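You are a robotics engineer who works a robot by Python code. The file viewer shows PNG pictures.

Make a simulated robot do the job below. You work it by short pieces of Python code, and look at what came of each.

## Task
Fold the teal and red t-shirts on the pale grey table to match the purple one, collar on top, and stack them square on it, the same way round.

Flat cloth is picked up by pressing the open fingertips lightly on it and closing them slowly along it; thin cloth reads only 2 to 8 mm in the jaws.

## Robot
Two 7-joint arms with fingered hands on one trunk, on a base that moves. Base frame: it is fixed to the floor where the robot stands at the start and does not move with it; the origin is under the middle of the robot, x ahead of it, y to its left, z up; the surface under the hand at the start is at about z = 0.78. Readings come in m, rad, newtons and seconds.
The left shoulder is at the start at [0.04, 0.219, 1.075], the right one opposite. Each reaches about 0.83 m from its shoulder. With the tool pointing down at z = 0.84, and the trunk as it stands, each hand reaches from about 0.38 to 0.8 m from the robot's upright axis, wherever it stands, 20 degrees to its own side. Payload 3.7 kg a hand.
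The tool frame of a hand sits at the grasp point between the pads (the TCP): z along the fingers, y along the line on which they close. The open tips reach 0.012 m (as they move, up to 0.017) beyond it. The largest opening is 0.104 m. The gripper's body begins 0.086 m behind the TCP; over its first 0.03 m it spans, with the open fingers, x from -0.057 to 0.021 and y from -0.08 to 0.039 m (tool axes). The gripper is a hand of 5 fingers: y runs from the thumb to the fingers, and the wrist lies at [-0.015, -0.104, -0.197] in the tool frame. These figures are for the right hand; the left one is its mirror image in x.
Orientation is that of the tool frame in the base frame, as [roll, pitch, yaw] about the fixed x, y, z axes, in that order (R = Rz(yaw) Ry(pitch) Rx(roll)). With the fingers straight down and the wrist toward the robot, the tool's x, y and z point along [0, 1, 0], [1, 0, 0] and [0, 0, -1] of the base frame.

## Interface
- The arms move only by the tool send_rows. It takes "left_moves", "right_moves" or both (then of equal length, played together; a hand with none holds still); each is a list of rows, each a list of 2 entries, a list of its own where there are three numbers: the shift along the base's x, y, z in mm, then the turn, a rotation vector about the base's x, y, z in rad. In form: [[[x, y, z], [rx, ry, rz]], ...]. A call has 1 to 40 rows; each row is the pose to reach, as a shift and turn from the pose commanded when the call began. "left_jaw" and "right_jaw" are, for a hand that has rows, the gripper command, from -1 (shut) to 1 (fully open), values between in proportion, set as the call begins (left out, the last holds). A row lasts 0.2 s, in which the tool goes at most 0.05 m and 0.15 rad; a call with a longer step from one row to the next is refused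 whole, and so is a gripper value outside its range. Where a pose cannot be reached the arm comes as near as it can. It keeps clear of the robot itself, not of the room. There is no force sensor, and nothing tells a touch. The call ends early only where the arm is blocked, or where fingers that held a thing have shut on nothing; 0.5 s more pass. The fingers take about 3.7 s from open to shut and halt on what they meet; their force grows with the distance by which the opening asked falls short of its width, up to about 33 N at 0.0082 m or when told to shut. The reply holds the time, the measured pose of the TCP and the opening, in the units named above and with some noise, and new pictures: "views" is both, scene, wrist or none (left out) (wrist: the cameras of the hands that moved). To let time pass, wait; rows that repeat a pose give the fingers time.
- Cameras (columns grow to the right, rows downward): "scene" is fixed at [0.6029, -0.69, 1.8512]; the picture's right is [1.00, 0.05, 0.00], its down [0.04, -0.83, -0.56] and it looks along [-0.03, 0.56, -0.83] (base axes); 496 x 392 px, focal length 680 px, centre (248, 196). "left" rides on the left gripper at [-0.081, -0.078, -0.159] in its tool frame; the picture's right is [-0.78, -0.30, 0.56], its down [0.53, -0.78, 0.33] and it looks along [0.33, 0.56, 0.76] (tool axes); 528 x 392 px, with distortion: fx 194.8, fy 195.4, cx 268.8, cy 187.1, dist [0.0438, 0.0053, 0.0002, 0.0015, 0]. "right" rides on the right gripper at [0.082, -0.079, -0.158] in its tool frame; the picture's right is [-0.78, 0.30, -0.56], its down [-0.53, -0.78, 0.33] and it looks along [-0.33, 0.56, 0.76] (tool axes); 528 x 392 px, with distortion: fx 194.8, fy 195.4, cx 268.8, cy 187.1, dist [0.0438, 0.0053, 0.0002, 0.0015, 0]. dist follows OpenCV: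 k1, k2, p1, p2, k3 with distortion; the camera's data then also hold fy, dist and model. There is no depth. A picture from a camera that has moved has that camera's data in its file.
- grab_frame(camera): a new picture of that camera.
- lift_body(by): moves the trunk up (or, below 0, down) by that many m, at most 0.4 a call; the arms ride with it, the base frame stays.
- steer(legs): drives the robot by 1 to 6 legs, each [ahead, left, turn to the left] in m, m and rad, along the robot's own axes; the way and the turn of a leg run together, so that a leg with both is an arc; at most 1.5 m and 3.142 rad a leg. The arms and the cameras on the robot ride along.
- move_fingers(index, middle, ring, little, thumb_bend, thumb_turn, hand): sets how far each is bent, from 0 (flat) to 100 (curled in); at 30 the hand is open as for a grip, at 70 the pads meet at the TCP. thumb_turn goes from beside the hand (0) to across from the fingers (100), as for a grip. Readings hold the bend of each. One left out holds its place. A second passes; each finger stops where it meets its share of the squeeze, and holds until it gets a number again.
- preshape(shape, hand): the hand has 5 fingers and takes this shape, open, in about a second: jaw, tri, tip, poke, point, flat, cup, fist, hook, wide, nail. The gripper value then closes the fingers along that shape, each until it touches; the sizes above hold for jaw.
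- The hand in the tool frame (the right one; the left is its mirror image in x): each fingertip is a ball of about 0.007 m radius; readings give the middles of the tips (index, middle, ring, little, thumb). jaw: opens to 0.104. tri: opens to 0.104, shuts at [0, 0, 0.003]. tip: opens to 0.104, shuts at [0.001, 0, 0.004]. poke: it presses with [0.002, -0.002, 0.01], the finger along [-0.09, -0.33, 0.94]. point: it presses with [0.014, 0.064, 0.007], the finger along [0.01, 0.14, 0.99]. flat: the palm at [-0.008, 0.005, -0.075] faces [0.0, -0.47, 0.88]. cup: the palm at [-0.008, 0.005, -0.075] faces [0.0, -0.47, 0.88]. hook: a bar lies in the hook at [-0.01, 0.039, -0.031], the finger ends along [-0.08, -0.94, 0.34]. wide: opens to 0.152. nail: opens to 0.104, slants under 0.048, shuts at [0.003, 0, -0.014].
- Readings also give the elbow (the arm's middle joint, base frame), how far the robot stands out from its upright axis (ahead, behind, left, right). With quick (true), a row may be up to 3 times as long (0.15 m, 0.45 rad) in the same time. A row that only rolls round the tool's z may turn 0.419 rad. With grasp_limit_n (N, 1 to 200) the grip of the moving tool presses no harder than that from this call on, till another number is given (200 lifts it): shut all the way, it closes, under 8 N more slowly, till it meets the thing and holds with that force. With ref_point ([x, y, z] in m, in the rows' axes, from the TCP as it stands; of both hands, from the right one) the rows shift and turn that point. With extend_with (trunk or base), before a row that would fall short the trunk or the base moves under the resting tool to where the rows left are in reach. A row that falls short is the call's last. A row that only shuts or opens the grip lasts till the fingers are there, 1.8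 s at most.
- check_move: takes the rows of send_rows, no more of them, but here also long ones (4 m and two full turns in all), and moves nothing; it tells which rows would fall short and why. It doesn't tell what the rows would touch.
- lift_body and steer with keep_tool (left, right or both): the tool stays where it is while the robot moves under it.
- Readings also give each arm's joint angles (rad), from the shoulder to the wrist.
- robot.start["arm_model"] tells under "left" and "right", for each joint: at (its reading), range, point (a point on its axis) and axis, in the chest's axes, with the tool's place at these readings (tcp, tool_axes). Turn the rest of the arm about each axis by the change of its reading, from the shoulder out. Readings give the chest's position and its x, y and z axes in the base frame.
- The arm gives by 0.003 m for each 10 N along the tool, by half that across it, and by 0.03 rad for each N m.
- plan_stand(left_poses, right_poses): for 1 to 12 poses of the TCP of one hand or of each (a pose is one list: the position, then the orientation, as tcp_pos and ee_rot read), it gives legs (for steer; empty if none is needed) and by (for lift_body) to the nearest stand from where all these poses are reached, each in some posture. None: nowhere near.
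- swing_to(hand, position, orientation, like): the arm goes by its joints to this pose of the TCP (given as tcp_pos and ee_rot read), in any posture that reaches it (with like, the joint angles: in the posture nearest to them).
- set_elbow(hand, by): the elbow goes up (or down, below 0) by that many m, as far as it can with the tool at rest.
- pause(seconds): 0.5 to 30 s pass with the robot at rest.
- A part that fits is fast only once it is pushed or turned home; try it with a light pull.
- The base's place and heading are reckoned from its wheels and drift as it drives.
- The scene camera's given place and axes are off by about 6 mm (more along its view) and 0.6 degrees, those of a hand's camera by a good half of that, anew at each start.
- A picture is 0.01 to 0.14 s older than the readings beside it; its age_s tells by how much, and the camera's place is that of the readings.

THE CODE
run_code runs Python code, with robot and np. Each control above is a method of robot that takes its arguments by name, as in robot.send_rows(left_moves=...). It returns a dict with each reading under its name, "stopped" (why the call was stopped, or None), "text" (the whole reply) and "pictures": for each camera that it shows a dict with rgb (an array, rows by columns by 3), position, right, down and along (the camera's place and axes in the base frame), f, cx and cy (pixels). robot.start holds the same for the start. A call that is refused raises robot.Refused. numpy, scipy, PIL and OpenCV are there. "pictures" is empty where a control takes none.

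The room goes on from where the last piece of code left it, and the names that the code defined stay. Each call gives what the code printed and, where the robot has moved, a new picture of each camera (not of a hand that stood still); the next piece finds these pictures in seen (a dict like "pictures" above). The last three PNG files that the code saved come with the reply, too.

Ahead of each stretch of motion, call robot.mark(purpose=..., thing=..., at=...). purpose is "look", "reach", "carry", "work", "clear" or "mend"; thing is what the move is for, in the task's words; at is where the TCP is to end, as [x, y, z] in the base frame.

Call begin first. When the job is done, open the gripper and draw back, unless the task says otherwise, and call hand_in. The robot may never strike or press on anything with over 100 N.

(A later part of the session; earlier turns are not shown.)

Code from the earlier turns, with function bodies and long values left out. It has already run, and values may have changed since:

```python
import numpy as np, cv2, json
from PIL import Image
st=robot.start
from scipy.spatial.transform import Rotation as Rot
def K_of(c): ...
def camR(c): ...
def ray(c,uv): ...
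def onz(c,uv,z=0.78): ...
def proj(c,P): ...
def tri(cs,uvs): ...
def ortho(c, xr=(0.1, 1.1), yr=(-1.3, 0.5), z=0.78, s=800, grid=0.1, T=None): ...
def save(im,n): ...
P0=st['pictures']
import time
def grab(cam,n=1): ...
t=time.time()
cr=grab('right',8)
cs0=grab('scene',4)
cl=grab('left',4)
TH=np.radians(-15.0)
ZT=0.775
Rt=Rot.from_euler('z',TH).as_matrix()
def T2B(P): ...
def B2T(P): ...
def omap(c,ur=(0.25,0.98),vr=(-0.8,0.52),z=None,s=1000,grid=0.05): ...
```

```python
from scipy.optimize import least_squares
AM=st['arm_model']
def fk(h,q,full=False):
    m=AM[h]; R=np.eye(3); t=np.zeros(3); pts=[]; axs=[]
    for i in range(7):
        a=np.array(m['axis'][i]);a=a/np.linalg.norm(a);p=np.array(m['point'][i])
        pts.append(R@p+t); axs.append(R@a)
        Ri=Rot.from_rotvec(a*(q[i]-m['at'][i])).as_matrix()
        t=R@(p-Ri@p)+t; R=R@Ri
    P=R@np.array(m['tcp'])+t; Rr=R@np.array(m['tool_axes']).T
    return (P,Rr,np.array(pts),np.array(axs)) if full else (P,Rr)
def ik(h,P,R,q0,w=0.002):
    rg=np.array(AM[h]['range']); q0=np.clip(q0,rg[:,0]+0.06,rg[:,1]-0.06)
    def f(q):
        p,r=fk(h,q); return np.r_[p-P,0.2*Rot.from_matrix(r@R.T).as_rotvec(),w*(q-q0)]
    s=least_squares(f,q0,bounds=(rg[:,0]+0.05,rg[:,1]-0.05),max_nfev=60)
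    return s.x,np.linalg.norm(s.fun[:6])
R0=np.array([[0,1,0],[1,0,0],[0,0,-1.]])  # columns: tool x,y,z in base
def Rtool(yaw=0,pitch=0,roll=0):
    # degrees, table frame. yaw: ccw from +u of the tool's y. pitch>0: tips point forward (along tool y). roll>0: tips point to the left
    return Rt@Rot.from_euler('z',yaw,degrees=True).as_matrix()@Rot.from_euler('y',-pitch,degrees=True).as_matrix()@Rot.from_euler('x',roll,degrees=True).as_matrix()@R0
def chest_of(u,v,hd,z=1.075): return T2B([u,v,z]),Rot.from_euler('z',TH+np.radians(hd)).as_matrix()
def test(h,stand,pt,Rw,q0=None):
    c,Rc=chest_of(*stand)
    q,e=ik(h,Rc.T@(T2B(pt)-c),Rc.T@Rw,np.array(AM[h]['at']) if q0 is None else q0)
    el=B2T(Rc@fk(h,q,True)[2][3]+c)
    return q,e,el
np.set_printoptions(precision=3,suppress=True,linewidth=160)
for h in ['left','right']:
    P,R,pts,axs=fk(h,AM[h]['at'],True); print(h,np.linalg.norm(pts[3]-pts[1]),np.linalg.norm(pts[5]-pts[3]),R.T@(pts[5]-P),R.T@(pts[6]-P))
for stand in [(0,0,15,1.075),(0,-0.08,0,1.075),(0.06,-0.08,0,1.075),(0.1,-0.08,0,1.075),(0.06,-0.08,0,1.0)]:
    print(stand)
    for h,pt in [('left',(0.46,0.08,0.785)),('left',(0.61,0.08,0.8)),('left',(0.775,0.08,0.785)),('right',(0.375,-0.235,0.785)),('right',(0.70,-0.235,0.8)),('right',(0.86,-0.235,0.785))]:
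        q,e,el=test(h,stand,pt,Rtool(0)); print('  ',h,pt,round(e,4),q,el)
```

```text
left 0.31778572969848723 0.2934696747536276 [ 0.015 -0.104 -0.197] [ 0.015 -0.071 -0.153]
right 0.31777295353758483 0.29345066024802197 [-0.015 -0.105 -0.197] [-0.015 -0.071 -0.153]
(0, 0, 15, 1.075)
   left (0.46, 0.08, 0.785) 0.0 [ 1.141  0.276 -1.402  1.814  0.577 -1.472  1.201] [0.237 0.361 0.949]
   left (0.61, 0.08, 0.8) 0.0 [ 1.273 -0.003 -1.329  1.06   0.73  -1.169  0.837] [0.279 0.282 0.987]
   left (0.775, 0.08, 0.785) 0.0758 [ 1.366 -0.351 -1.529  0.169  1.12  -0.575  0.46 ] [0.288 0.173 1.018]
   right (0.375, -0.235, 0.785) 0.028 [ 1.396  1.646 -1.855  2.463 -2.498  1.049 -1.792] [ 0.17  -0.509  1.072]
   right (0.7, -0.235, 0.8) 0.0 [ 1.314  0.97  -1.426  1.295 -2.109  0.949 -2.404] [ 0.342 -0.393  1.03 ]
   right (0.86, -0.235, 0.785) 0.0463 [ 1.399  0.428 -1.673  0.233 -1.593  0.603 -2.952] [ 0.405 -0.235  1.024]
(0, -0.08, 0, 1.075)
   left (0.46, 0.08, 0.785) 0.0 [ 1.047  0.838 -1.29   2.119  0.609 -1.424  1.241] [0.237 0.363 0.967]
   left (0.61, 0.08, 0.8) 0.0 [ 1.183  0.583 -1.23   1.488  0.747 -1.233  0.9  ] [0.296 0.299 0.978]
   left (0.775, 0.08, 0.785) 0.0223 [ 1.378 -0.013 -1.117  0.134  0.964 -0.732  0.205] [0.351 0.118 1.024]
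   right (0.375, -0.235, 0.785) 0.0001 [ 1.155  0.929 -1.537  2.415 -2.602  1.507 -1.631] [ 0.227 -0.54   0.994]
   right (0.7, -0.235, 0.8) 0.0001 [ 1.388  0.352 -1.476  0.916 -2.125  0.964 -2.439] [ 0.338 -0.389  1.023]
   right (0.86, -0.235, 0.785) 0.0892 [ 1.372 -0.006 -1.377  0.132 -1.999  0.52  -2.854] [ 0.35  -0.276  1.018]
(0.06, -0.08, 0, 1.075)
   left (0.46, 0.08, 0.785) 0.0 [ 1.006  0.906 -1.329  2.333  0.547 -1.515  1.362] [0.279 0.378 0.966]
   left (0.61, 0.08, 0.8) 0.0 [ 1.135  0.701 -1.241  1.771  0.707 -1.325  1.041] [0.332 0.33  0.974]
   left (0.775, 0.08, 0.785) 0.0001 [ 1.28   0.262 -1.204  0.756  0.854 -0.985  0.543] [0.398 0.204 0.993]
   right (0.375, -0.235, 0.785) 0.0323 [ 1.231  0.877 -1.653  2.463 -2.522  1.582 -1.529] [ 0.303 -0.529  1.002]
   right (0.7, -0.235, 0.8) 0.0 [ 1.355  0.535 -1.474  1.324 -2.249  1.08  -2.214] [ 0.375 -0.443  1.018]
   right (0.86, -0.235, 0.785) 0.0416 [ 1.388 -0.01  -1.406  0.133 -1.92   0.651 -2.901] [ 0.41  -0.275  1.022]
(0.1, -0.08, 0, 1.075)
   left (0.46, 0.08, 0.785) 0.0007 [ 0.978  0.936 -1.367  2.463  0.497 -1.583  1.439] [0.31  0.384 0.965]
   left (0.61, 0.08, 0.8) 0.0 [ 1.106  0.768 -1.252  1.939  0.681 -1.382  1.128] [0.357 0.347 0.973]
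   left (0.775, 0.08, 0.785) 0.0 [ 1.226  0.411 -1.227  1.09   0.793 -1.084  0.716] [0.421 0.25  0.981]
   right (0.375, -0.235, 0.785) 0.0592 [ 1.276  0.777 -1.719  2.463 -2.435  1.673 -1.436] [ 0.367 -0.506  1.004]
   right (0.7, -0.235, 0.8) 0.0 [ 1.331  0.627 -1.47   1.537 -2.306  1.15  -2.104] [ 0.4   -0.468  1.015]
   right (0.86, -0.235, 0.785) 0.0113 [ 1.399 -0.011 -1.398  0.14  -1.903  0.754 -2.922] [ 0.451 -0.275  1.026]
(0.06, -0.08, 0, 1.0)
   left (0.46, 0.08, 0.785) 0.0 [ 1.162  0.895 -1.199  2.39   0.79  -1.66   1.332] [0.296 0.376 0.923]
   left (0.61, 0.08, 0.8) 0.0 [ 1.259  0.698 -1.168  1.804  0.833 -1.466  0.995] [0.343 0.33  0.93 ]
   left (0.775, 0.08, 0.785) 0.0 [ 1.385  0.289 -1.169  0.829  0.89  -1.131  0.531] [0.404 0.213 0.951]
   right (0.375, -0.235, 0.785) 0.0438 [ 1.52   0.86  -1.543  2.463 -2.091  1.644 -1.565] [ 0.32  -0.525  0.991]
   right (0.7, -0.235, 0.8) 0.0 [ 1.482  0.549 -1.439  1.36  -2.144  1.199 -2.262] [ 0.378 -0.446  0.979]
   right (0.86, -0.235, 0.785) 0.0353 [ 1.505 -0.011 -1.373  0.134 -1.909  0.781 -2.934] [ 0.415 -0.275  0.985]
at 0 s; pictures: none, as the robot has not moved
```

```python
last={'r':st}
cmd={}
def Rof(e): return Rot.from_euler('xyz',e).as_matrix()
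def read(n=4):
    rs=[robot.grab_frame(camera='scene') for i in range(n)]
    return rs
def sync(hs=('left','right'),n=4):
    rs=read(n)
    if 'left_tcp_pos' not in rs[0]: rs=[last['r']]
    for h in hs:
        cmd[h]=(np.mean([r[h+'_tcp_pos'] for r in rs],0),Rot.from_euler('xyz',[r[h+'_ee_rot'] for r in rs]).mean().as_matrix())
def show(r,tips=False):
    print('t',r.get('time_s'),'stopped',r.get('stopped'))
    for h in ['left','right']:
        p=np.array(r[h+'_tcp_pos'])
        print(' ',h,'T',np.array2string(B2T(p),precision=4),'err mm',np.round(B2T(p-cmd[h][0])*1000,1),'rot err',np.round(B2T(Rot.from_matrix(Rof(r[h+'_ee_rot'])@cmd[h][1].T).as_rotvec()),3),'open',r[h+'_opening'],'q',np.round(r[h+'_joint angles'],2))
        if tips: print('     bend',r[h+'_bend'],'tips',r[h+'_fingertips'])
    x,y,a=r['robot x, y, heading']; print('  base T',B2T([x,y,0])[:2],round(np.degrees(a-TH),1),'chest z',r['chest position'][2])
def leg_to(u,v,hd):
    x,y,a=last['r']['robot x, y, heading']
    d=T2B([u,v,0])[:2]-np.array([x,y]); th=TH+np.radians(hd)-a
    d=np.array([[np.cos(a),np.sin(a)],[-np.sin(a),np.cos(a)]])@d
    if abs(th)>1e-4:
        V=np.array([[np.sin(th),np.cos(th)-1],[1-np.cos(th),np.sin(th)]])/th; d=np.linalg.solve(V,d)
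    return [float(d[0]),float(d[1]),float(th)]
def drive(u,v,hd,**kw):
    r=robot.steer(legs=[leg_to(u,v,hd)],**kw); last['r']=r; sync(); show(r); return r
print(robot.grab_frame(camera='scene').keys())
robot.mark(purpose='reach',thing='teal t-shirt',at=T2B([0.385,-0.22,0.79]).tolist())
r=drive(0.0,-0.07,0)
print(r['text'])
cr1=grab('right',4); cl1=grab('left',4); cs1=grab('scene',2)
save(omap(cr1,vr=(-0.8,0.2),s=1200),'a.png')
```

```text
dict_keys(['stopped', 'text', 'taken', 'pictures'])
t 1.9 stopped None
  left T [0.5841 0.0012 1.0212] err mm [0. 0. 0.] rot err [-0. -0.  0.] open 0.1036 q [ 1.58  0.36 -1.1   1.46  0.96 -1.7   0.92]
  right T [ 0.4022 -0.3529  1.0707] err mm [0. 0. 0.] rot err [-0. -0. -0.] open 0.1036 q [ 1.85  1.19 -1.14  2.12 -1.64  1.72 -2.24]
  base T [-0.001 -0.074] -0.1 chest z 1.0745
time_s: 1.9
left_tcp_pos: [0.5645, -0.15, 1.0212]
left_ee_rot: [-3.134, -0.003, 1.313]
left_opening: 0.1036
left_shape: jaw
left_bend: [30.0, 30.0, 30.0, 30.0, 30.0, 97.0]
left_fingertips: [[-0.0057, 0.0579, 0.0033], [0.0115, 0.0587, 0.0048], [0.0287, 0.0604, 0.001], [0.0425, 0.0574, -0.0194], [0.0003, -0.0593, 0.0025]]
left_joint angles: [1.583, 0.358, -1.101, 1.461, 0.96, -1.695, 0.925]
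left_elbow: [0.3919, 0.143, 1.0881]
right_tcp_pos: [0.2972, -0.445, 1.0707]
right_ee_rot: [-3.134, 0.002, 1.307]
right_opening: 0.1036
right_shape: jaw
right_bend: [30.0, 30.0, 30.0, 30.0, 30.0, 97.0]
right_fingertips: [[0.0061, 0.0577, 0.0031], [-0.0101, 0.059, 0.0042], [-0.0278, 0.0585, -0.0001], [-0.0425, 0.0575, -0.0193], [-0.0004, -0.0592, 0.0018]]
right_joint angles: [1.848, 1.19, -1.141, 2.124, -1.637, 1.719, -2.243]
right_elbow: [0.0091, -0.603, 1.1201]
trunk travel left (down, up): [-0.312, 0.159]
robot x, y, heading: [-0.0205, -0.0709, -0.263]
stands out: [0.66, 0.39, 0.39, 0.58]
chest position: [-0.0198, -0.0719, 1.0745]
chest axes: [[0.9657, -0.2598, -0.0018], [0.2598, 0.9657, 0.0013], [0.0013, -0.0017, 1.0]]
at 2 s; pictures: scene, right, left, a.png
```

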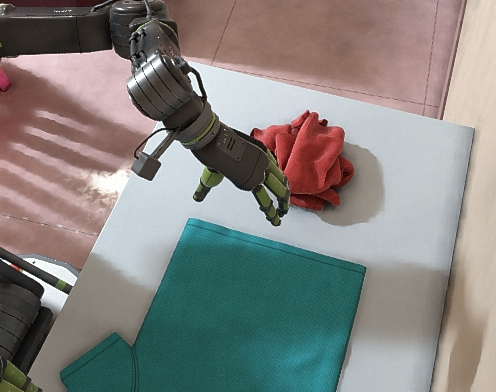

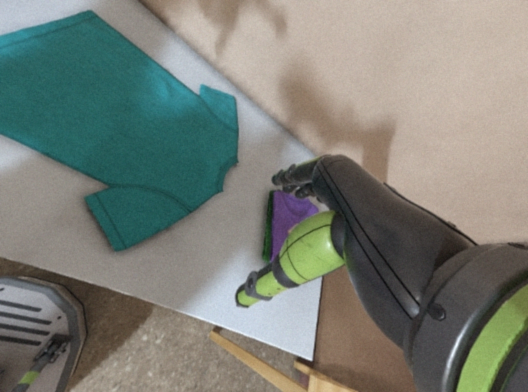

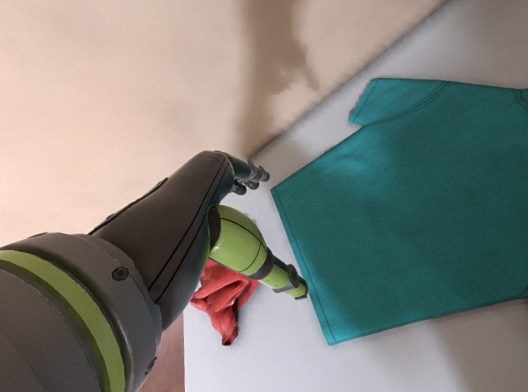

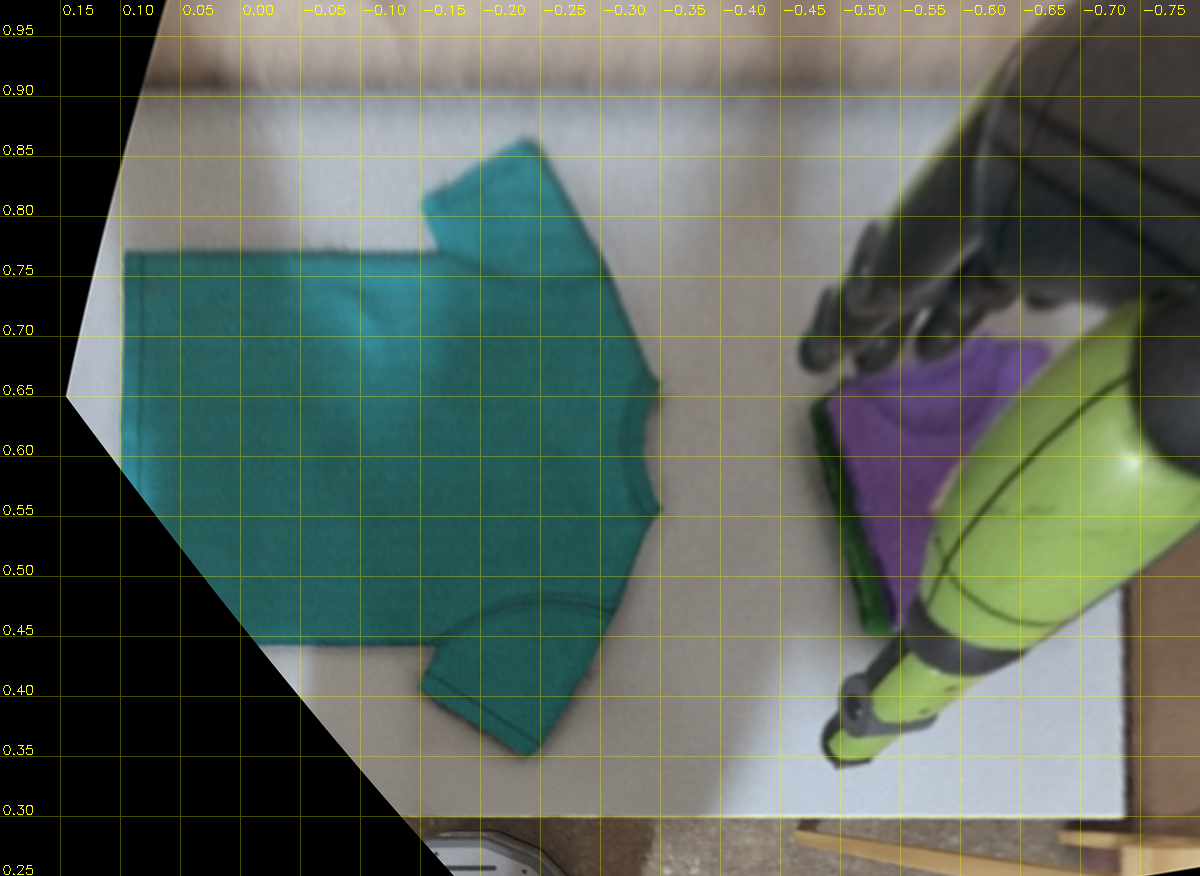

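```python
save(omap(cl1,vr=(-0.4,0.52),s=1400),'a.png')
save(omap(cl,vr=(-0.2,0.52),s=1400),'b.png')
save(cv2.resize(cr1['rgb'][150:392,150:400],None,fx=5,fy=5,interpolation=cv2.INTER_CUBIC),'c.png')
```

```text
at 2 s; pictures: a.png, b.png, c.png
```

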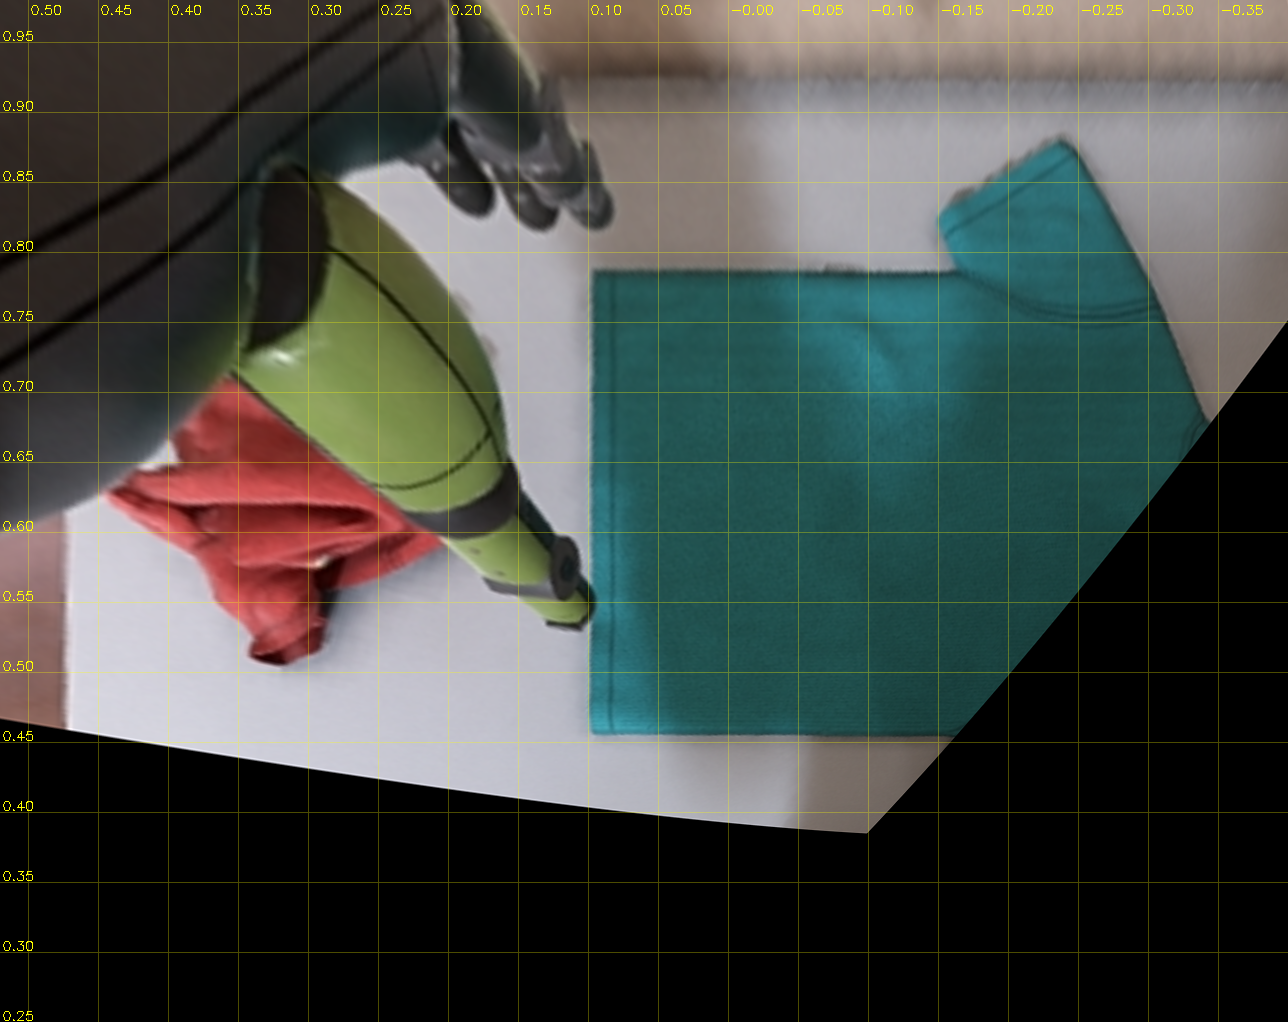

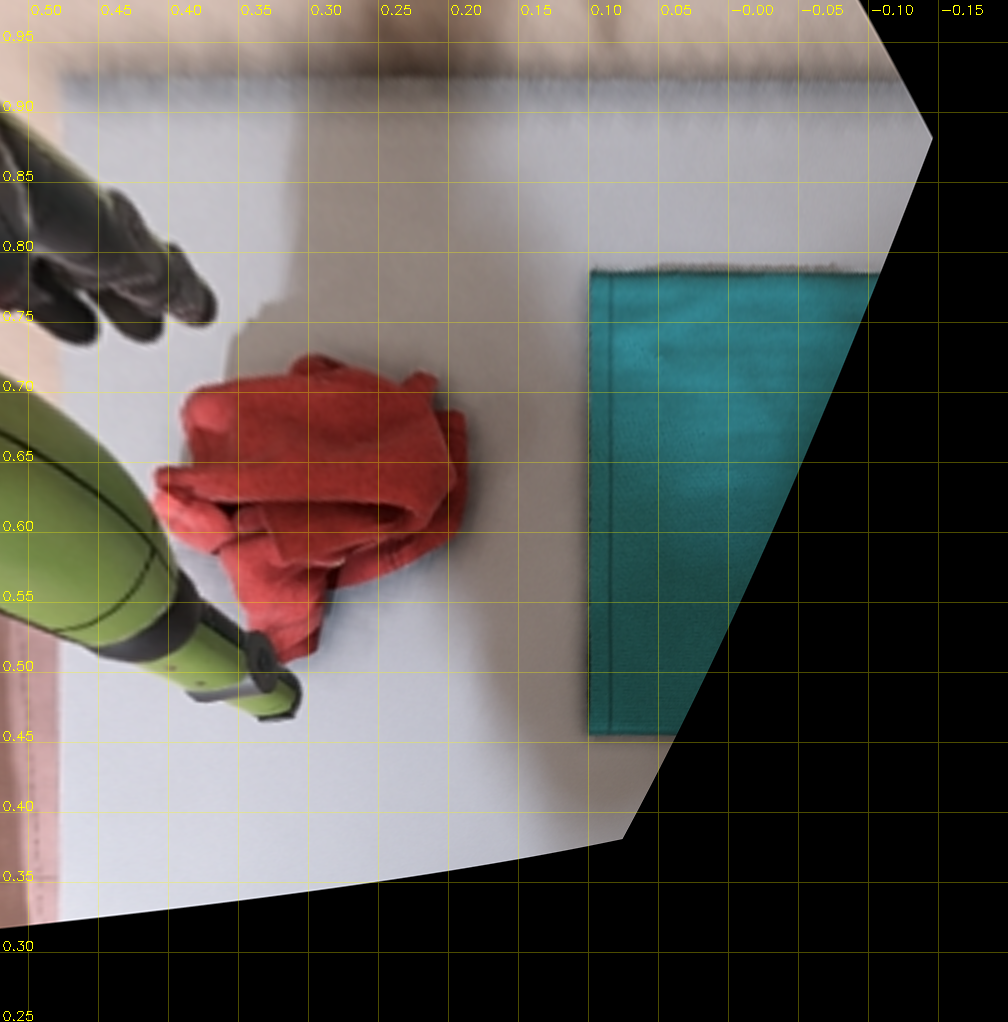

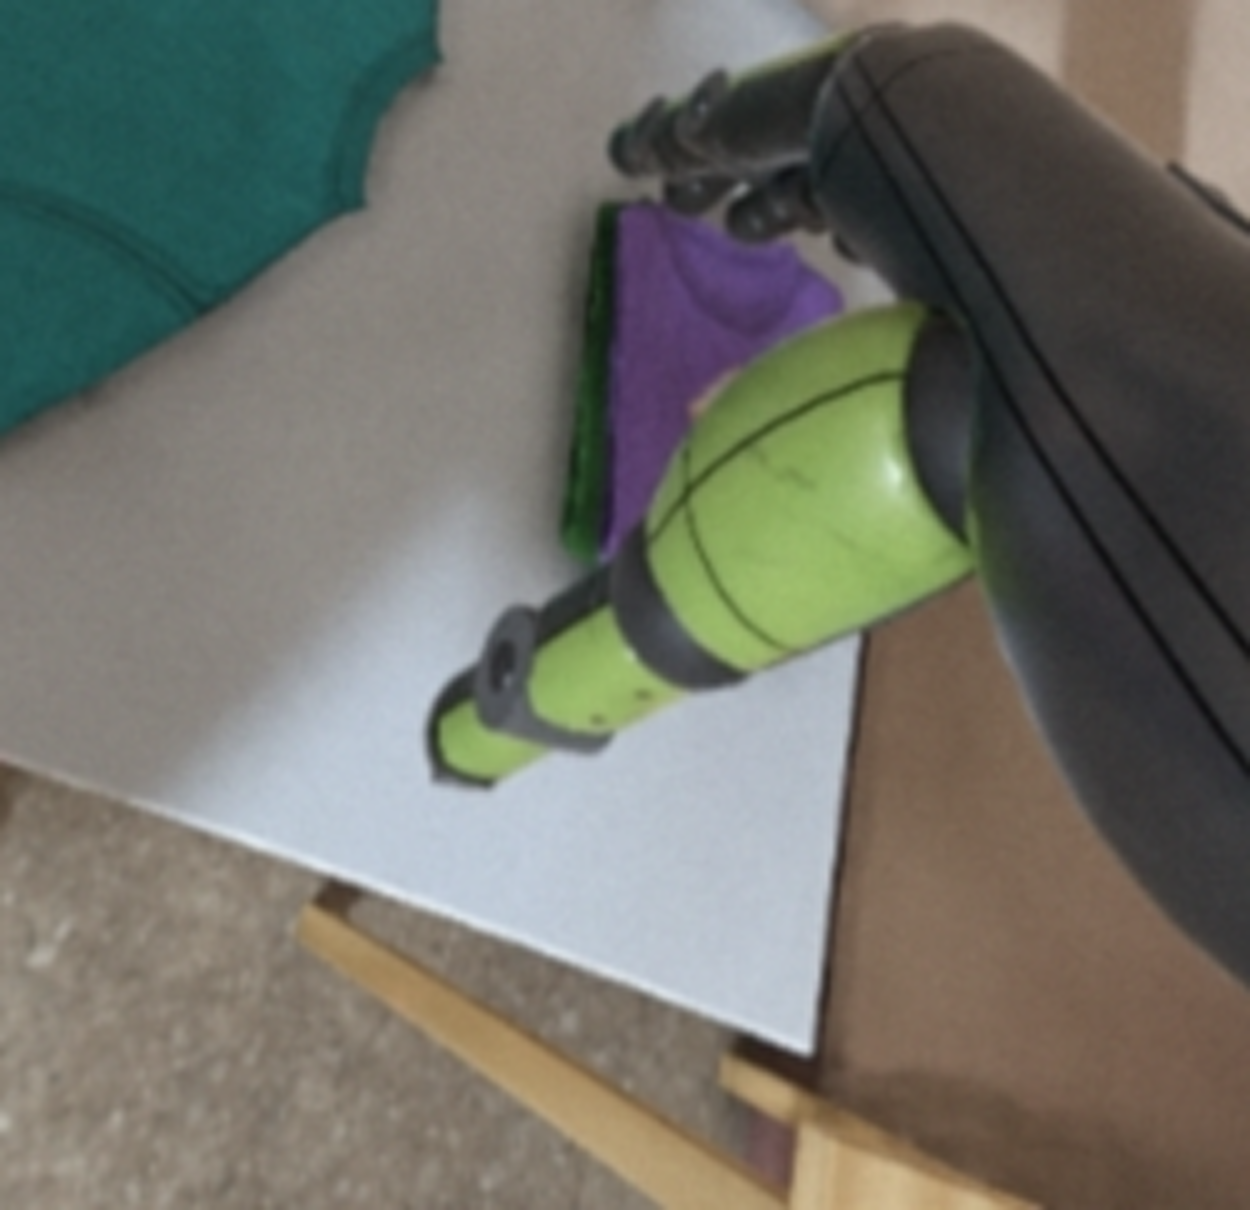

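```python
def px2uv(c,xy,vtop,s,utop=0.98,z=0.779):
    return proj(c,T2B([utop-xy[1]/s,vtop-xy[0]/s,z]))[0]
OBS=[]  # (camname, cam, pointname, uv, stand index)
def add(name,c,vtop,s,d,si,**k):
    for n,xy in d.items(): OBS.append((name,c,n,px2uv(c,xy,vtop,s,**k),si))
add('scene',cs0,0.52,1400,dict(hf=(589,269),hn=(586,742),snl=(938,796),snt=(1069,877),an=(961,743),Tfl=(55,70),Tnl=(55,943),Enear1=(900,944),Efar1=(800,70)),0)
add('right',cr,0.2,1400,dict(hf=(147,291),hn=(143,751),snl=(491,801),snt=(622,883),an=(513,752),sfl=(490,234),af=(511,290),Enear2=(300,951),Enear3=(700,951),Efar2=(300,100)),0)
add('right',cr1,0.2,1200,dict(hf=(124,252),snl=(418,687),snt=(530,757),an=(436,646),sfl=(419,201),sft=(530,137),af=(439,252),nf=(661,382),nn=(662,510),Enear4=(420,816),Tnr=(1125,819),Efar3=(300,90),Efar4=(850,92)),1)
add('left',cl1,0.52,1400,dict(hf=(593,269),hn=(591,734),sfl=(937,214),sft=(1066,137),af=(958,271),Efar5=(600,77),Efar6=(1200,78),Eleft1=(67,620)),1)
add('left',cl,0.52,1400,dict(hf=(590,269),hn=(588,735),Tfl=(58,77),Efar7=(850,79),Eleft2=(59,850)),0)
def adj(c,x):
    R=camR(c); R2=Rot.from_rotvec(x[3:]).as_matrix()@R
    d=dict(c); d['position']=np.array(c['position'])+x[:3]@R; d['right'],d['down'],d['along']=R2; return d
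def ba(OBS,verbose=True):
    names=sorted({o[2] for o in OBS}); 
    x0=np.zeros(18+3+6+2*len(names))
    x0[21:27]=[0.777,0.004,0.305,0.93,0.48,0]
    for i,n in enumerate(names):
        o=[o for o in OBS if o[2]==n][0]; x0[27+2*i:29+2*i]=B2T(onz(o[1],o[3],0.777))[:2]
    ci={'scene':0,'left':6,'right':12}
    def f(x):
        res=[]; zc,th,un,uf,vl,rot=x[21:27]
        for cam,c,n,uv,si in OBS:
            i=names.index(n); p=np.r_[x[27+2*i:29+2*i],zc-(th if n[0] in 'TE' else 0)]
            if si==1: p=p+np.array([x[18]-x[20]*p[1],x[19]+x[20]*p[0],0])
            res+=list((proj(adj(c,x[ci[cam]:ci[cam]+6]),T2B(p))[0]-uv)/(0.7 if 'Efar' in n else 0.4))
        for i,n in enumerate(names):
            u,v=x[27+2*i:29+2*i]; u,v=u+rot*v,v-rot*u
            if n.startswith('Enear') or n[:2]=='Tn': res.append((u-un)/0.0005)
            if n.startswith('Efar') or n[:2]=='Tf': res.append((u-uf)/0.0005)
            if n.startswith('Eleft') or n in('Tfl','Tnl'): res.append((v-vl)/0.0005)
        res+=list(x[0:3]/[0.004,0.004,0.007])+list(x[3:6]/0.007)
        for k in (6,12): res+=list(x[k:k+3]/0.0035)+list(x[k+3:k+6]/0.006)
        res+=[x[18]/0.003,x[19]/0.003,x[20]/0.005,(th-0.004)/0.002]
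        return np.array(res)
    s=least_squares(f,x0,x_scale=0.005)
    cov=np.linalg.inv(s.jac.T@s.jac); sd=np.sqrt(np.diag(cov))
    if verbose:
        print('rms',np.sqrt(np.mean(s.fun**2)))
        for k,i in ci.items(): print(k,s.x[i:i+3]*1000,np.degrees(s.x[i+3:i+6]))
        print('odo',s.x[18:21]*1000,'z,th,un,uf,vl,rot',np.round(s.x[21:27],4),sd[21:27]*1000)
    return {k:s.x[i:i+6] for k,i in ci.items()},{n:s.x[27+2*i:29+2*i] for i,n in enumerate(names)}
CAL,PT=ba(OBS)
for n,p in PT.items():
    if n[0]!='E': print(n,p)
print('chair foot',B2T(onz(cr1,(211,334),0)))
```

```text
rms 0.600354951925583
scene [-1.003  4.983  4.348] [-0.15  -0.137  0.149]
left [-2.846  1.717 -1.712] [ 0.097 -0.025 -0.004]
right [ 1.414 -2.449  1.139] [-0.441 -0.354 -0.223]
odo [ 0.294  2.545 -0.931] z,th,un,uf,vl,rot [ 0.776  0.005  0.307  0.932  0.488 -0.   ] [4.13  1.181 2.661 4.29  5.072 3.472]
Tfl [0.932 0.488]
Tnl [0.307 0.487]
Tnr [ 0.306 -0.75 ]
af [ 0.788 -0.165]
an [ 0.451 -0.165]
hf [0.789 0.101]
hn [0.452 0.102]
nf [ 0.675 -0.355]
nn [ 0.566 -0.355]
sfl [ 0.829 -0.149]
sft [ 0.885 -0.243]
snl [ 0.415 -0.15 ]
snt [ 0.357 -0.244]
chair foot [ 0.212 -0.801  0.   ]
at 2 s; pictures: none, as the robot has not moved
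```

```python
def C(name,c): return adj(c,CAL[name])
a,b=C('right',cr),C('right',cr1)
for n,p,q in [('neckR',(1167,385),(985,333)),('collar',(1120,508),(945,435)),('kiteL',(1109,593),(930,507)),('nearL',(1072,740),(900,632))]:
    P,e=tri([a,b],[px2uv(cr,p,0.2,1400),px2uv(cr1,q,0.2,1200)]); print(n,B2T(P),e)
ims=[omap(c,ur=(0.38,0.76),vr=(-0.78,-0.42),z=0.812,s=2000) for c in (a,b)]
save(np.hstack(ims),'a.png')
```

```text
neckR [ 0.696 -0.608  0.801] [0.0009418146139820187, 0.0009418146139818298]
collar [ 0.611 -0.573  0.804] [0.0001659988423057893, 0.00016599884230567645]
kiteL [ 0.549 -0.554  0.814] [0.0004488580306379737, 0.00044885803063809526]
nearL [ 0.452 -0.532  0.811] [0.00020225285070860405, 0.00020225285070875554]
at 2 s; pictures: a.png
```

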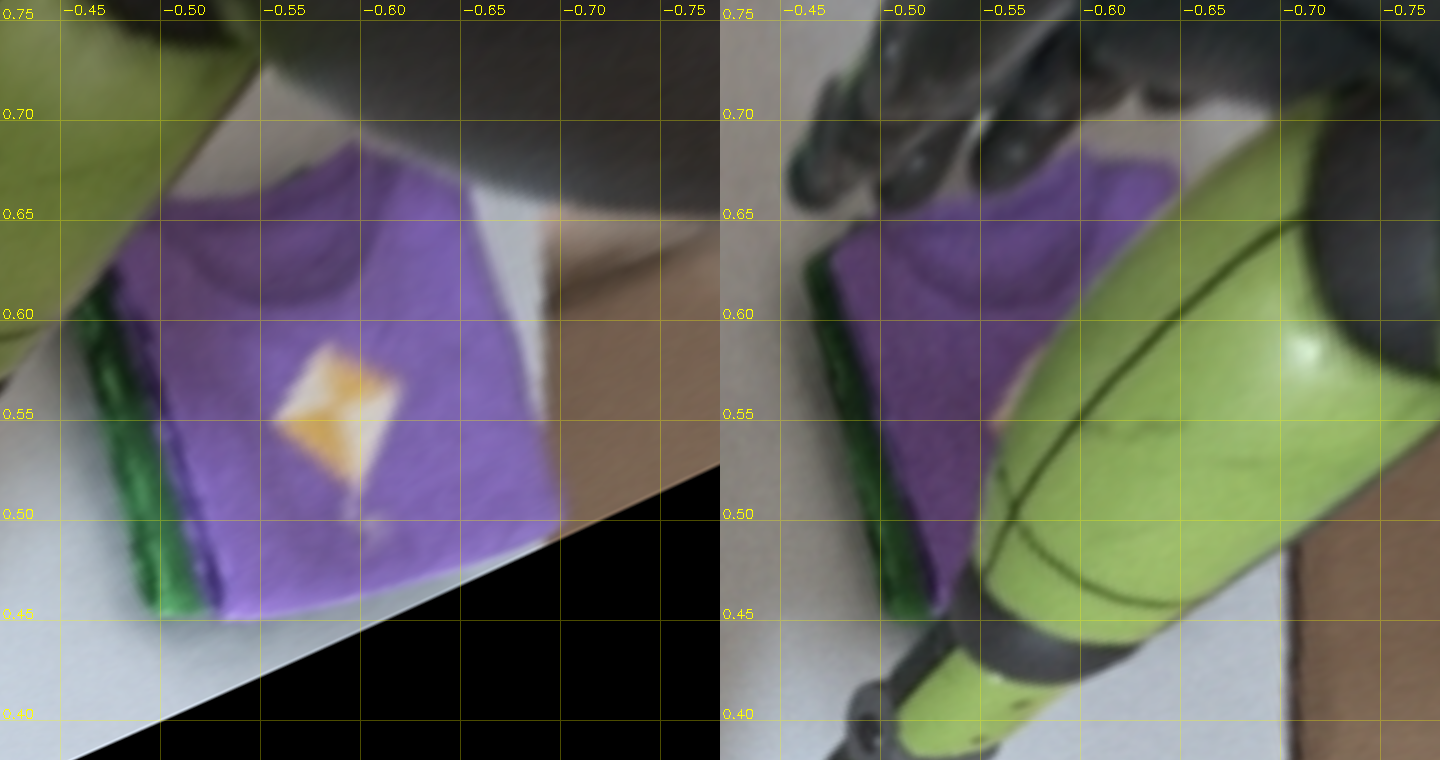

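```python
from scipy.interpolate import PchipInterpolator
def jaw(o): return float(np.clip(2*o/0.104-1,-1,1))
def cur(h): return B2T(cmd[h][0])
def make_rows(W,step=0.035,astep=0.11,n=None,ease=True,hold=0):
    # W: {hand:[(pos_table,R or None),...]} equal counts
    D={};m=len(next(iter(W.values())))
    seg=np.zeros(m)
    for h,w in W.items():
        P=[cmd[h][0]];Rs=[cmd[h][1]]
        for p,R in w: P.append(T2B(p));Rs.append(Rs[-1] if R is None else R)
        P=np.array(P); D[h]=(P,Rs)
        for i in range(m): seg[i]=max(seg[i],np.linalg.norm(P[i+1]-P[i])/step,Rot.from_matrix(Rs[i+1]@Rs[i].T).magnitude()/astep,1e-3)
    s=np.r_[0,np.cumsum(seg)]
    N=n or max(1,int(np.ceil(s[-1]*(1.25 if ease else 1))))
    t=np.arange(1,N+1)/N
    if ease:
        tt=np.linspace(0,1,401); vel=np.minimum(1,np.minimum(tt,1-tt)/0.25+0.2); cum=np.r_[0,np.cumsum((vel[1:]+vel[:-1])/2)]; t=np.interp(t,tt,cum/cum[-1])
    ss=t*s[-1]; out={}
    for h,(P,Rs) in D.items():
        pp=PchipInterpolator(s,P)(ss) if m>1 else P[0]+np.outer(t,P[1]-P[0])
        RR=[]
        for x in ss:
            i=min(m-1,np.searchsorted(s,x,side='right')-1); f=(x-s[i])/(s[i+1]-s[i])
            RR.append(Rot.from_rotvec(f*Rot.from_matrix(Rs[i+1]@Rs[i].T).as_rotvec()).as_matrix()@Rs[i])
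        out[h]=list(zip(pp,RR))+[(pp[-1],RR[-1])]*hold
    return out
def rel(poses):
    return {h+'_moves':[[((p-cmd[h][0])*1000).tolist(),Rot.from_matrix(R@cmd[h][1].T).as_rotvec().tolist()] for p,R in L] for h,L in poses.items()}
def check(W,**k):
    poses=make_rows(W,**k); r=robot.check_move(**rel(poses)); print(len(next(iter(poses.values()))),'rows:',r['text']); return r
def play(poses,jaws=None,quiet=False,tips=False,**kw):
    N=len(next(iter(poses.values()))); 
    for i in range(0,N,40):
        part={h:L[i:i+40] for h,L in poses.items()}
        a=rel(part)
        if jaws and i==0:
            for h,o in jaws.items(): a[h+'_jaw']=jaw(o)
        r=robot.send_rows(**a,**kw); last['r']=r
        for h,L in part.items(): cmd[h]=L[-1]
        bad=[h for h in part if np.linalg.norm(np.array(r[h+'_tcp_pos'])-cmd[h][0])>0.012]
        if r['stopped'] or bad:
            print('!!',r['text'].split('time_s')[0],r['stopped'],bad); show(r,tips); sync(tuple(part)); return r
    if not quiet: show(r,tips)
    return r
def go(W,jaws=None,step=0.035,astep=0.11,n=None,ease=True,hold=0,**kw):
    return play(make_rows(W,step,astep,n,ease,hold),jaws,**kw)
def sync(hs=('left','right'),n=4):
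    r=last['r']
    for h in hs: cmd[h]=(np.array(r[h+'_tcp_pos']),Rof(r[h+'_ee_rot']))
W={'left':[((0.50,0.07,0.88),Rtool(0)),((0.479,0.078,0.803),Rtool(0))],'right':[((0.40,-0.235,0.89),Rtool(0)),((0.402,-0.215,0.803),Rtool(0))]}
c=check(W)
```

```text
11 rows: every row is in reach
left fingertips at the last pose, as now bent (base frame): [[0.536, -0.068, 0.801], [0.542, -0.052, 0.8], [0.547, -0.036, 0.804], [0.548, -0.021, 0.823], [0.425, -0.032, 0.802]]
right fingertips at the last pose, as now bent (base frame): [[0.389, -0.32, 0.801], [0.386, -0.336, 0.8], [0.382, -0.353, 0.804], [0.376, -0.367, 0.823], [0.275, -0.295, 0.802]]
at 2 s; pictures: scene
```

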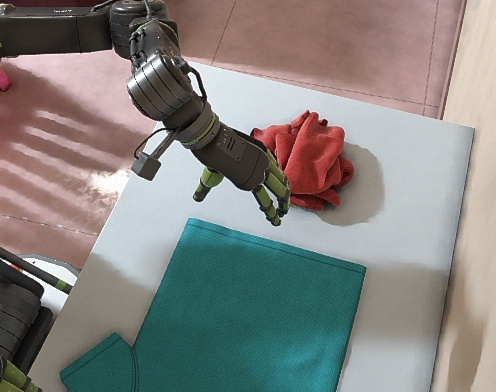

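```python
W={'left':[((0.50,0.07,0.88),Rtool(0)),((0.481,0.078,0.805),Rtool(0))],'right':[((0.40,-0.24,0.89),Rtool(0)),((0.402,-0.22,0.805),Rtool(0))]}
robot.mark(purpose='reach',thing='teal t-shirt: near hem corner and near sleeve',at=T2B([0.402,-0.22,0.79]).tolist())
r=go(W,jaws={'left':0.036,'right':0.036},step=0.03,tips=True)
def look(cam,n=2): return C(cam,grab(cam,n))
def big(c,k=2,box=None):
    im=c['rgb'] if box is None else c['rgb'][box[1]:box[3],box[0]:box[2]]
    return cv2.resize(im,None,fx=k,fy=k,interpolation=cv2.INTER_CUBIC)
def tipsW(h,r=None):
    r=r or last['r']; return np.array(r[h+'_tcp_pos'])+np.array(r[h+'_fingertips'])@Rof(r[h+'_ee_rot']).T
def mark_pts(c,P,k=2,box=None,col=(255,0,0)):
    im=big(c,k,box).copy(); o=np.array(box[:2]) if box else 0
    for uv in proj(c,P): cv2.circle(im,tuple(((uv-o+0.5)*k).astype(int).tolist()),3,col,-1)
    return im
cl2=grab('left',3);cr2=grab('right',3);cs2=grab('scene',2)
pts=T2B([[*PT[n],0.776] for n in ['hn','hf','snl','snt','an','af','sfl','sft']])
save(np.hstack([mark_pts(C('left',cl2),np.r_[pts,tipsW('left')],3,(150,100,450,392)),mark_pts(C('right',cr2),np.r_[pts,tipsW('right')],3,(100,100,400,392))]),'a.png')
save(mark_pts(C('scene',cs2),np.r_[pts,tipsW('left'),tipsW('right')],4,(20,130,280,392)),'b.png')
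```

```text
t 5.5 stopped None
  left T [0.4802 0.0789 0.8068] err mm [-0.8  0.9  1.8] rot err [ 0.004 -0.002  0.002] open 0.036 q [ 1.07  0.78 -1.22  2.07  0.65 -1.48  1.18]
     bend [56.0, 56.0, 56.0, 56.0, 55.0, 100.0] tips [[-0.0053, 0.0249, 0.004], [0.0108, 0.0249, 0.0039], [0.0269, 0.0254, -0.0002], [0.0417, 0.0265, -0.0123], [-0.0003, -0.0249, 0.0016]]
  right T [ 0.4006 -0.2193  0.8072] err mm [-1.4  0.7  2.2] rot err [ 0.003 -0.     0.   ] open 0.037 q [ 1.31  0.88 -1.58  2.35 -2.48  1.49 -1.63]
     bend [56.0, 56.0, 56.0, 56.0, 55.0, 100.0] tips [[0.0061, 0.0249, 0.0042], [-0.0109, 0.0257, 0.0044], [-0.0267, 0.0249, -0.0001], [-0.0436, 0.0265, -0.0114], [-0.0001, -0.0257, 0.0026]]
  base T [-0.001 -0.074] -0.1 chest z 1.0746
at 6 s; pictures: scene, right, left, a.png, b.png
```

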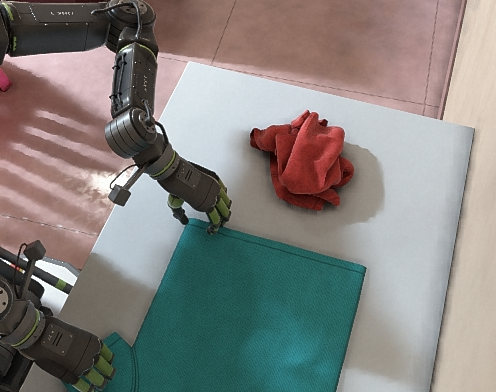

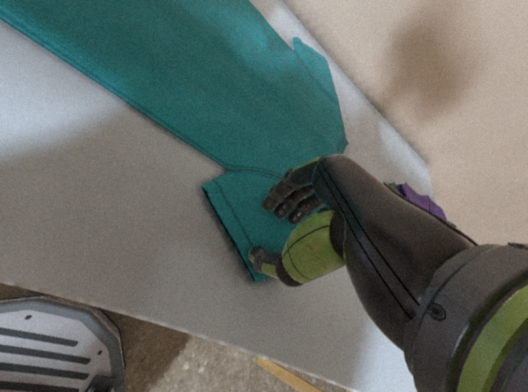

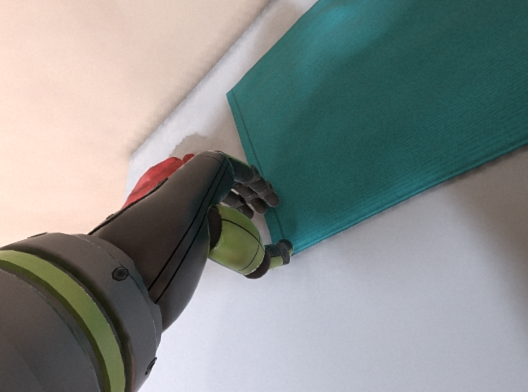

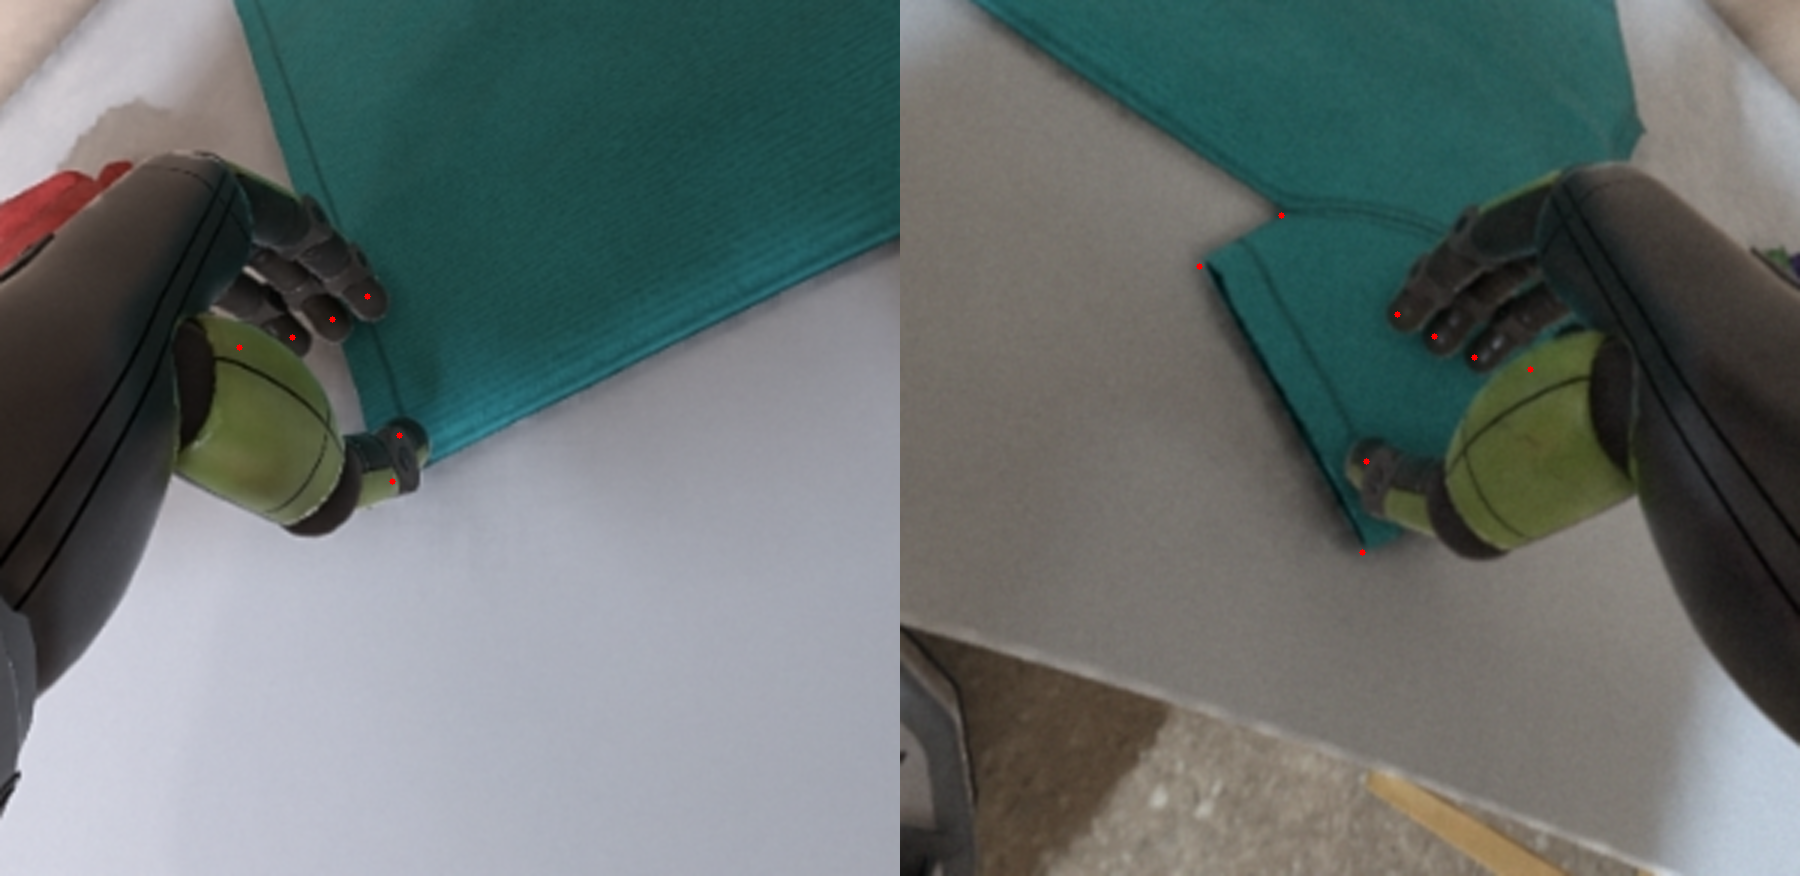

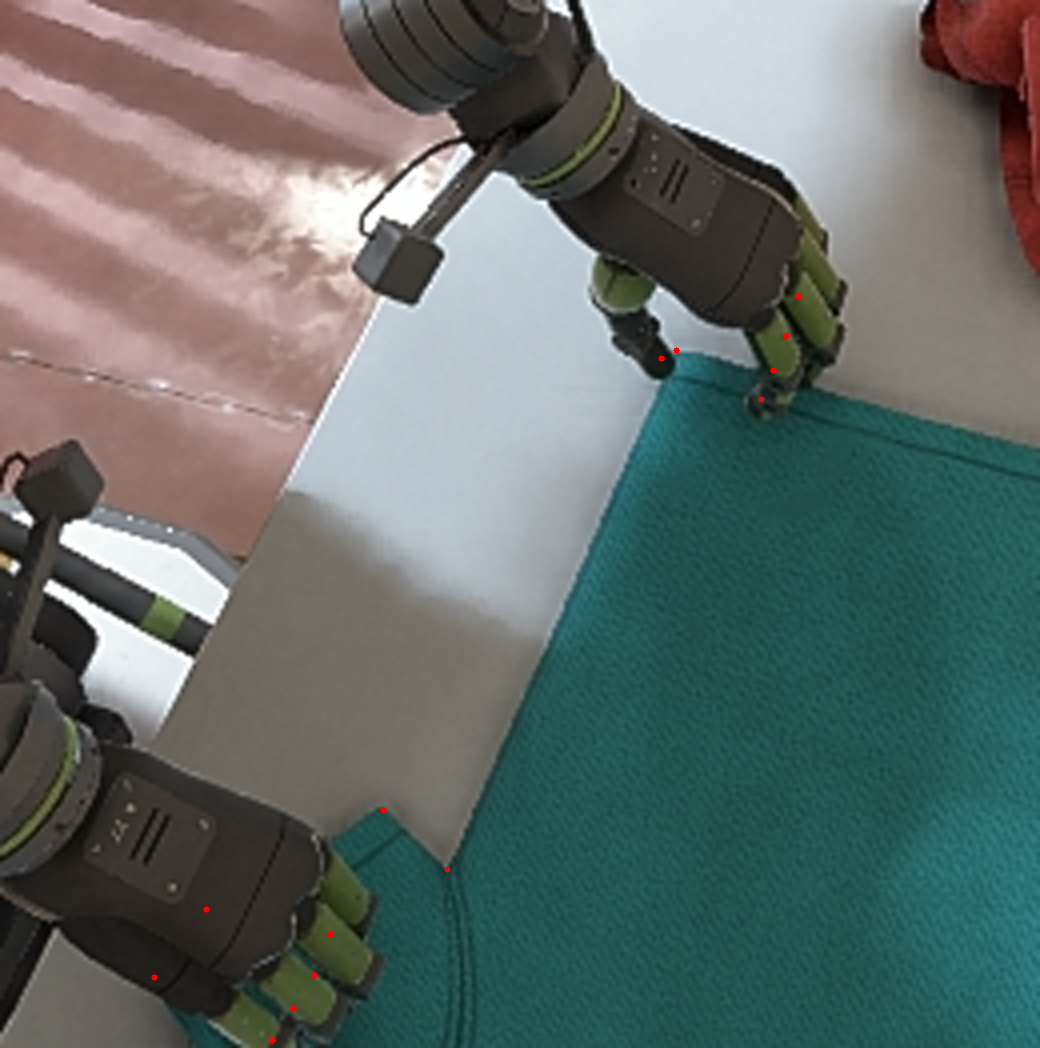

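```python
def touch(hs,zs,thr=0.0012):
    act=list(hs)
    for z in zs:
        W={h:[((*cur(h)[:2],z),None)] for h in act}
        r=go(W,n=1,hold=1,quiet=True)
        e={h:r[h+'_tcp_pos'][2]-cmd[h][0][2] for h in hs}
        print(z,{h:(round(e[h]*1000,1),np.round(B2T(Rot.from_matrix(Rof(r[h+'_ee_rot'])@cmd[h][1].T).as_rotvec()),3),r[h+'_opening'],r[h+'_bend']) for h in hs})
        act=[h for h in act if e[h]<thr]
        if not act: break
    return r
r=go({'left':[((0.481,0.078,0.790),Rtool(0,2))],'right':[((0.402,-0.22,0.790),Rtool(0,2))]},n=2,hold=1)
r=touch(['left','right'],[0.787,0.784,0.781],thr=0.0015)
```

```text
t 6.6 stopped None
  left T [0.4796 0.0785 0.7911] err mm [-1.4  0.5  1.1] rot err [-0.003  0.     0.002] open 0.036 q [ 1.03  0.79 -1.24  2.08  0.58 -1.43  1.21]
  right T [ 0.4011 -0.2188  0.7928] err mm [-0.9  1.2  2.8] rot err [ 0.    -0.002  0.002] open 0.037 q [ 1.27  0.88 -1.61  2.35 -2.58  1.48 -1.6 ]
  base T [-0.001 -0.074] -0.1 chest z 1.0746
0.787 {'left': (np.float64(3.1), array([-0.003, -0.002,  0.001]), 0.0347, [56.0, 56.0, 56.0, 56.0, 57.0, 100.0]), 'right': (np.float64(5.7), array([ 0.   , -0.002,  0.002]), 0.0356, [56.0, 56.0, 56.0, 56.0, 56.0, 100.0])}
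at 7 s; pictures: scene, right, left
```

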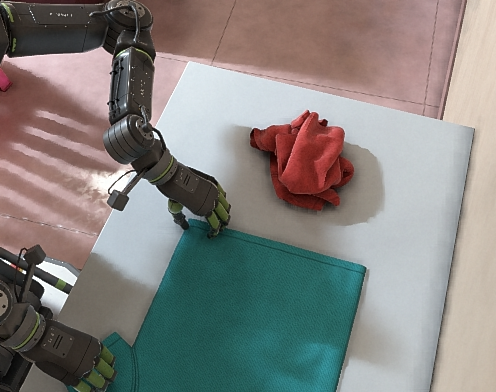

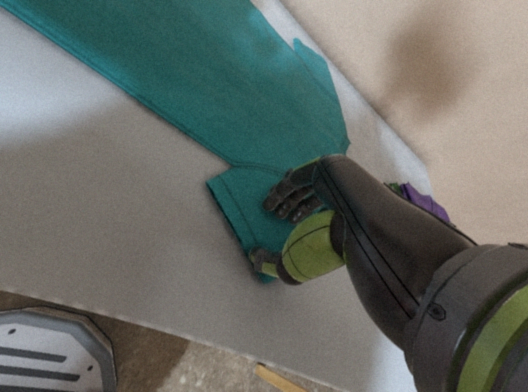

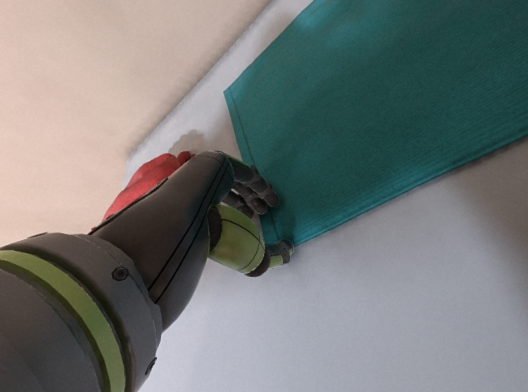

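```python
robot.mark(purpose='work',thing='teal t-shirt: fold near side in',at=T2B([0.66,-0.22,0.81]).tolist())
r=go({'left':[((0.496,0.078,0.788),None)],'right':[((0.416,-0.22,0.790),None)]},jaws={'left':0,'right':0},n=7,ease=False,hold=2,tips=True)
def hands(k=3):
    a=grab('left',2);b=grab('right',3)
    save(np.hstack([big(a,k,(150,100,450,392)),big(b,k,(100,100,400,392))]),'hands.png')
hands()
```

```text
t 9.7 stopped None
  left T [0.4947 0.0787 0.7903] err mm [-1.3  0.7  2.3] rot err [-0.003  0.     0.001] open 0.0 q [ 1.06  0.78 -1.25  2.02  0.59 -1.4   1.19]
     bend [69.0, 71.0, 72.0, 72.0, 70.0, 100.0] tips [[-0.0072, 0.004, 0.0047], [0.0129, 0.0029, 0.003], [0.0272, 0.0002, 0.0007], [0.0418, 0.0021, -0.0118], [0.0012, -0.0096, 0.0035]]
  right T [ 0.4155 -0.2183  0.7929] err mm [-0.5  1.7  2.9] rot err [ 0.    -0.002  0.002] open 0.0 q [ 1.28  0.86 -1.6   2.3  -2.57  1.45 -1.63]
     bend [69.0, 71.0, 72.0, 72.0, 70.0, 100.0] tips [[0.0062, 0.0067, 0.0048], [-0.0119, 0.0019, 0.0044], [-0.0266, 0.0002, 0.0009], [-0.0428, 0.0019, -0.0125], [-0.0006, -0.0074, 0.0044]]
  base T [-0.001 -0.074] -0.1 chest z 1.0743
at 11 s; pictures: scene, right, left, hands.png
```

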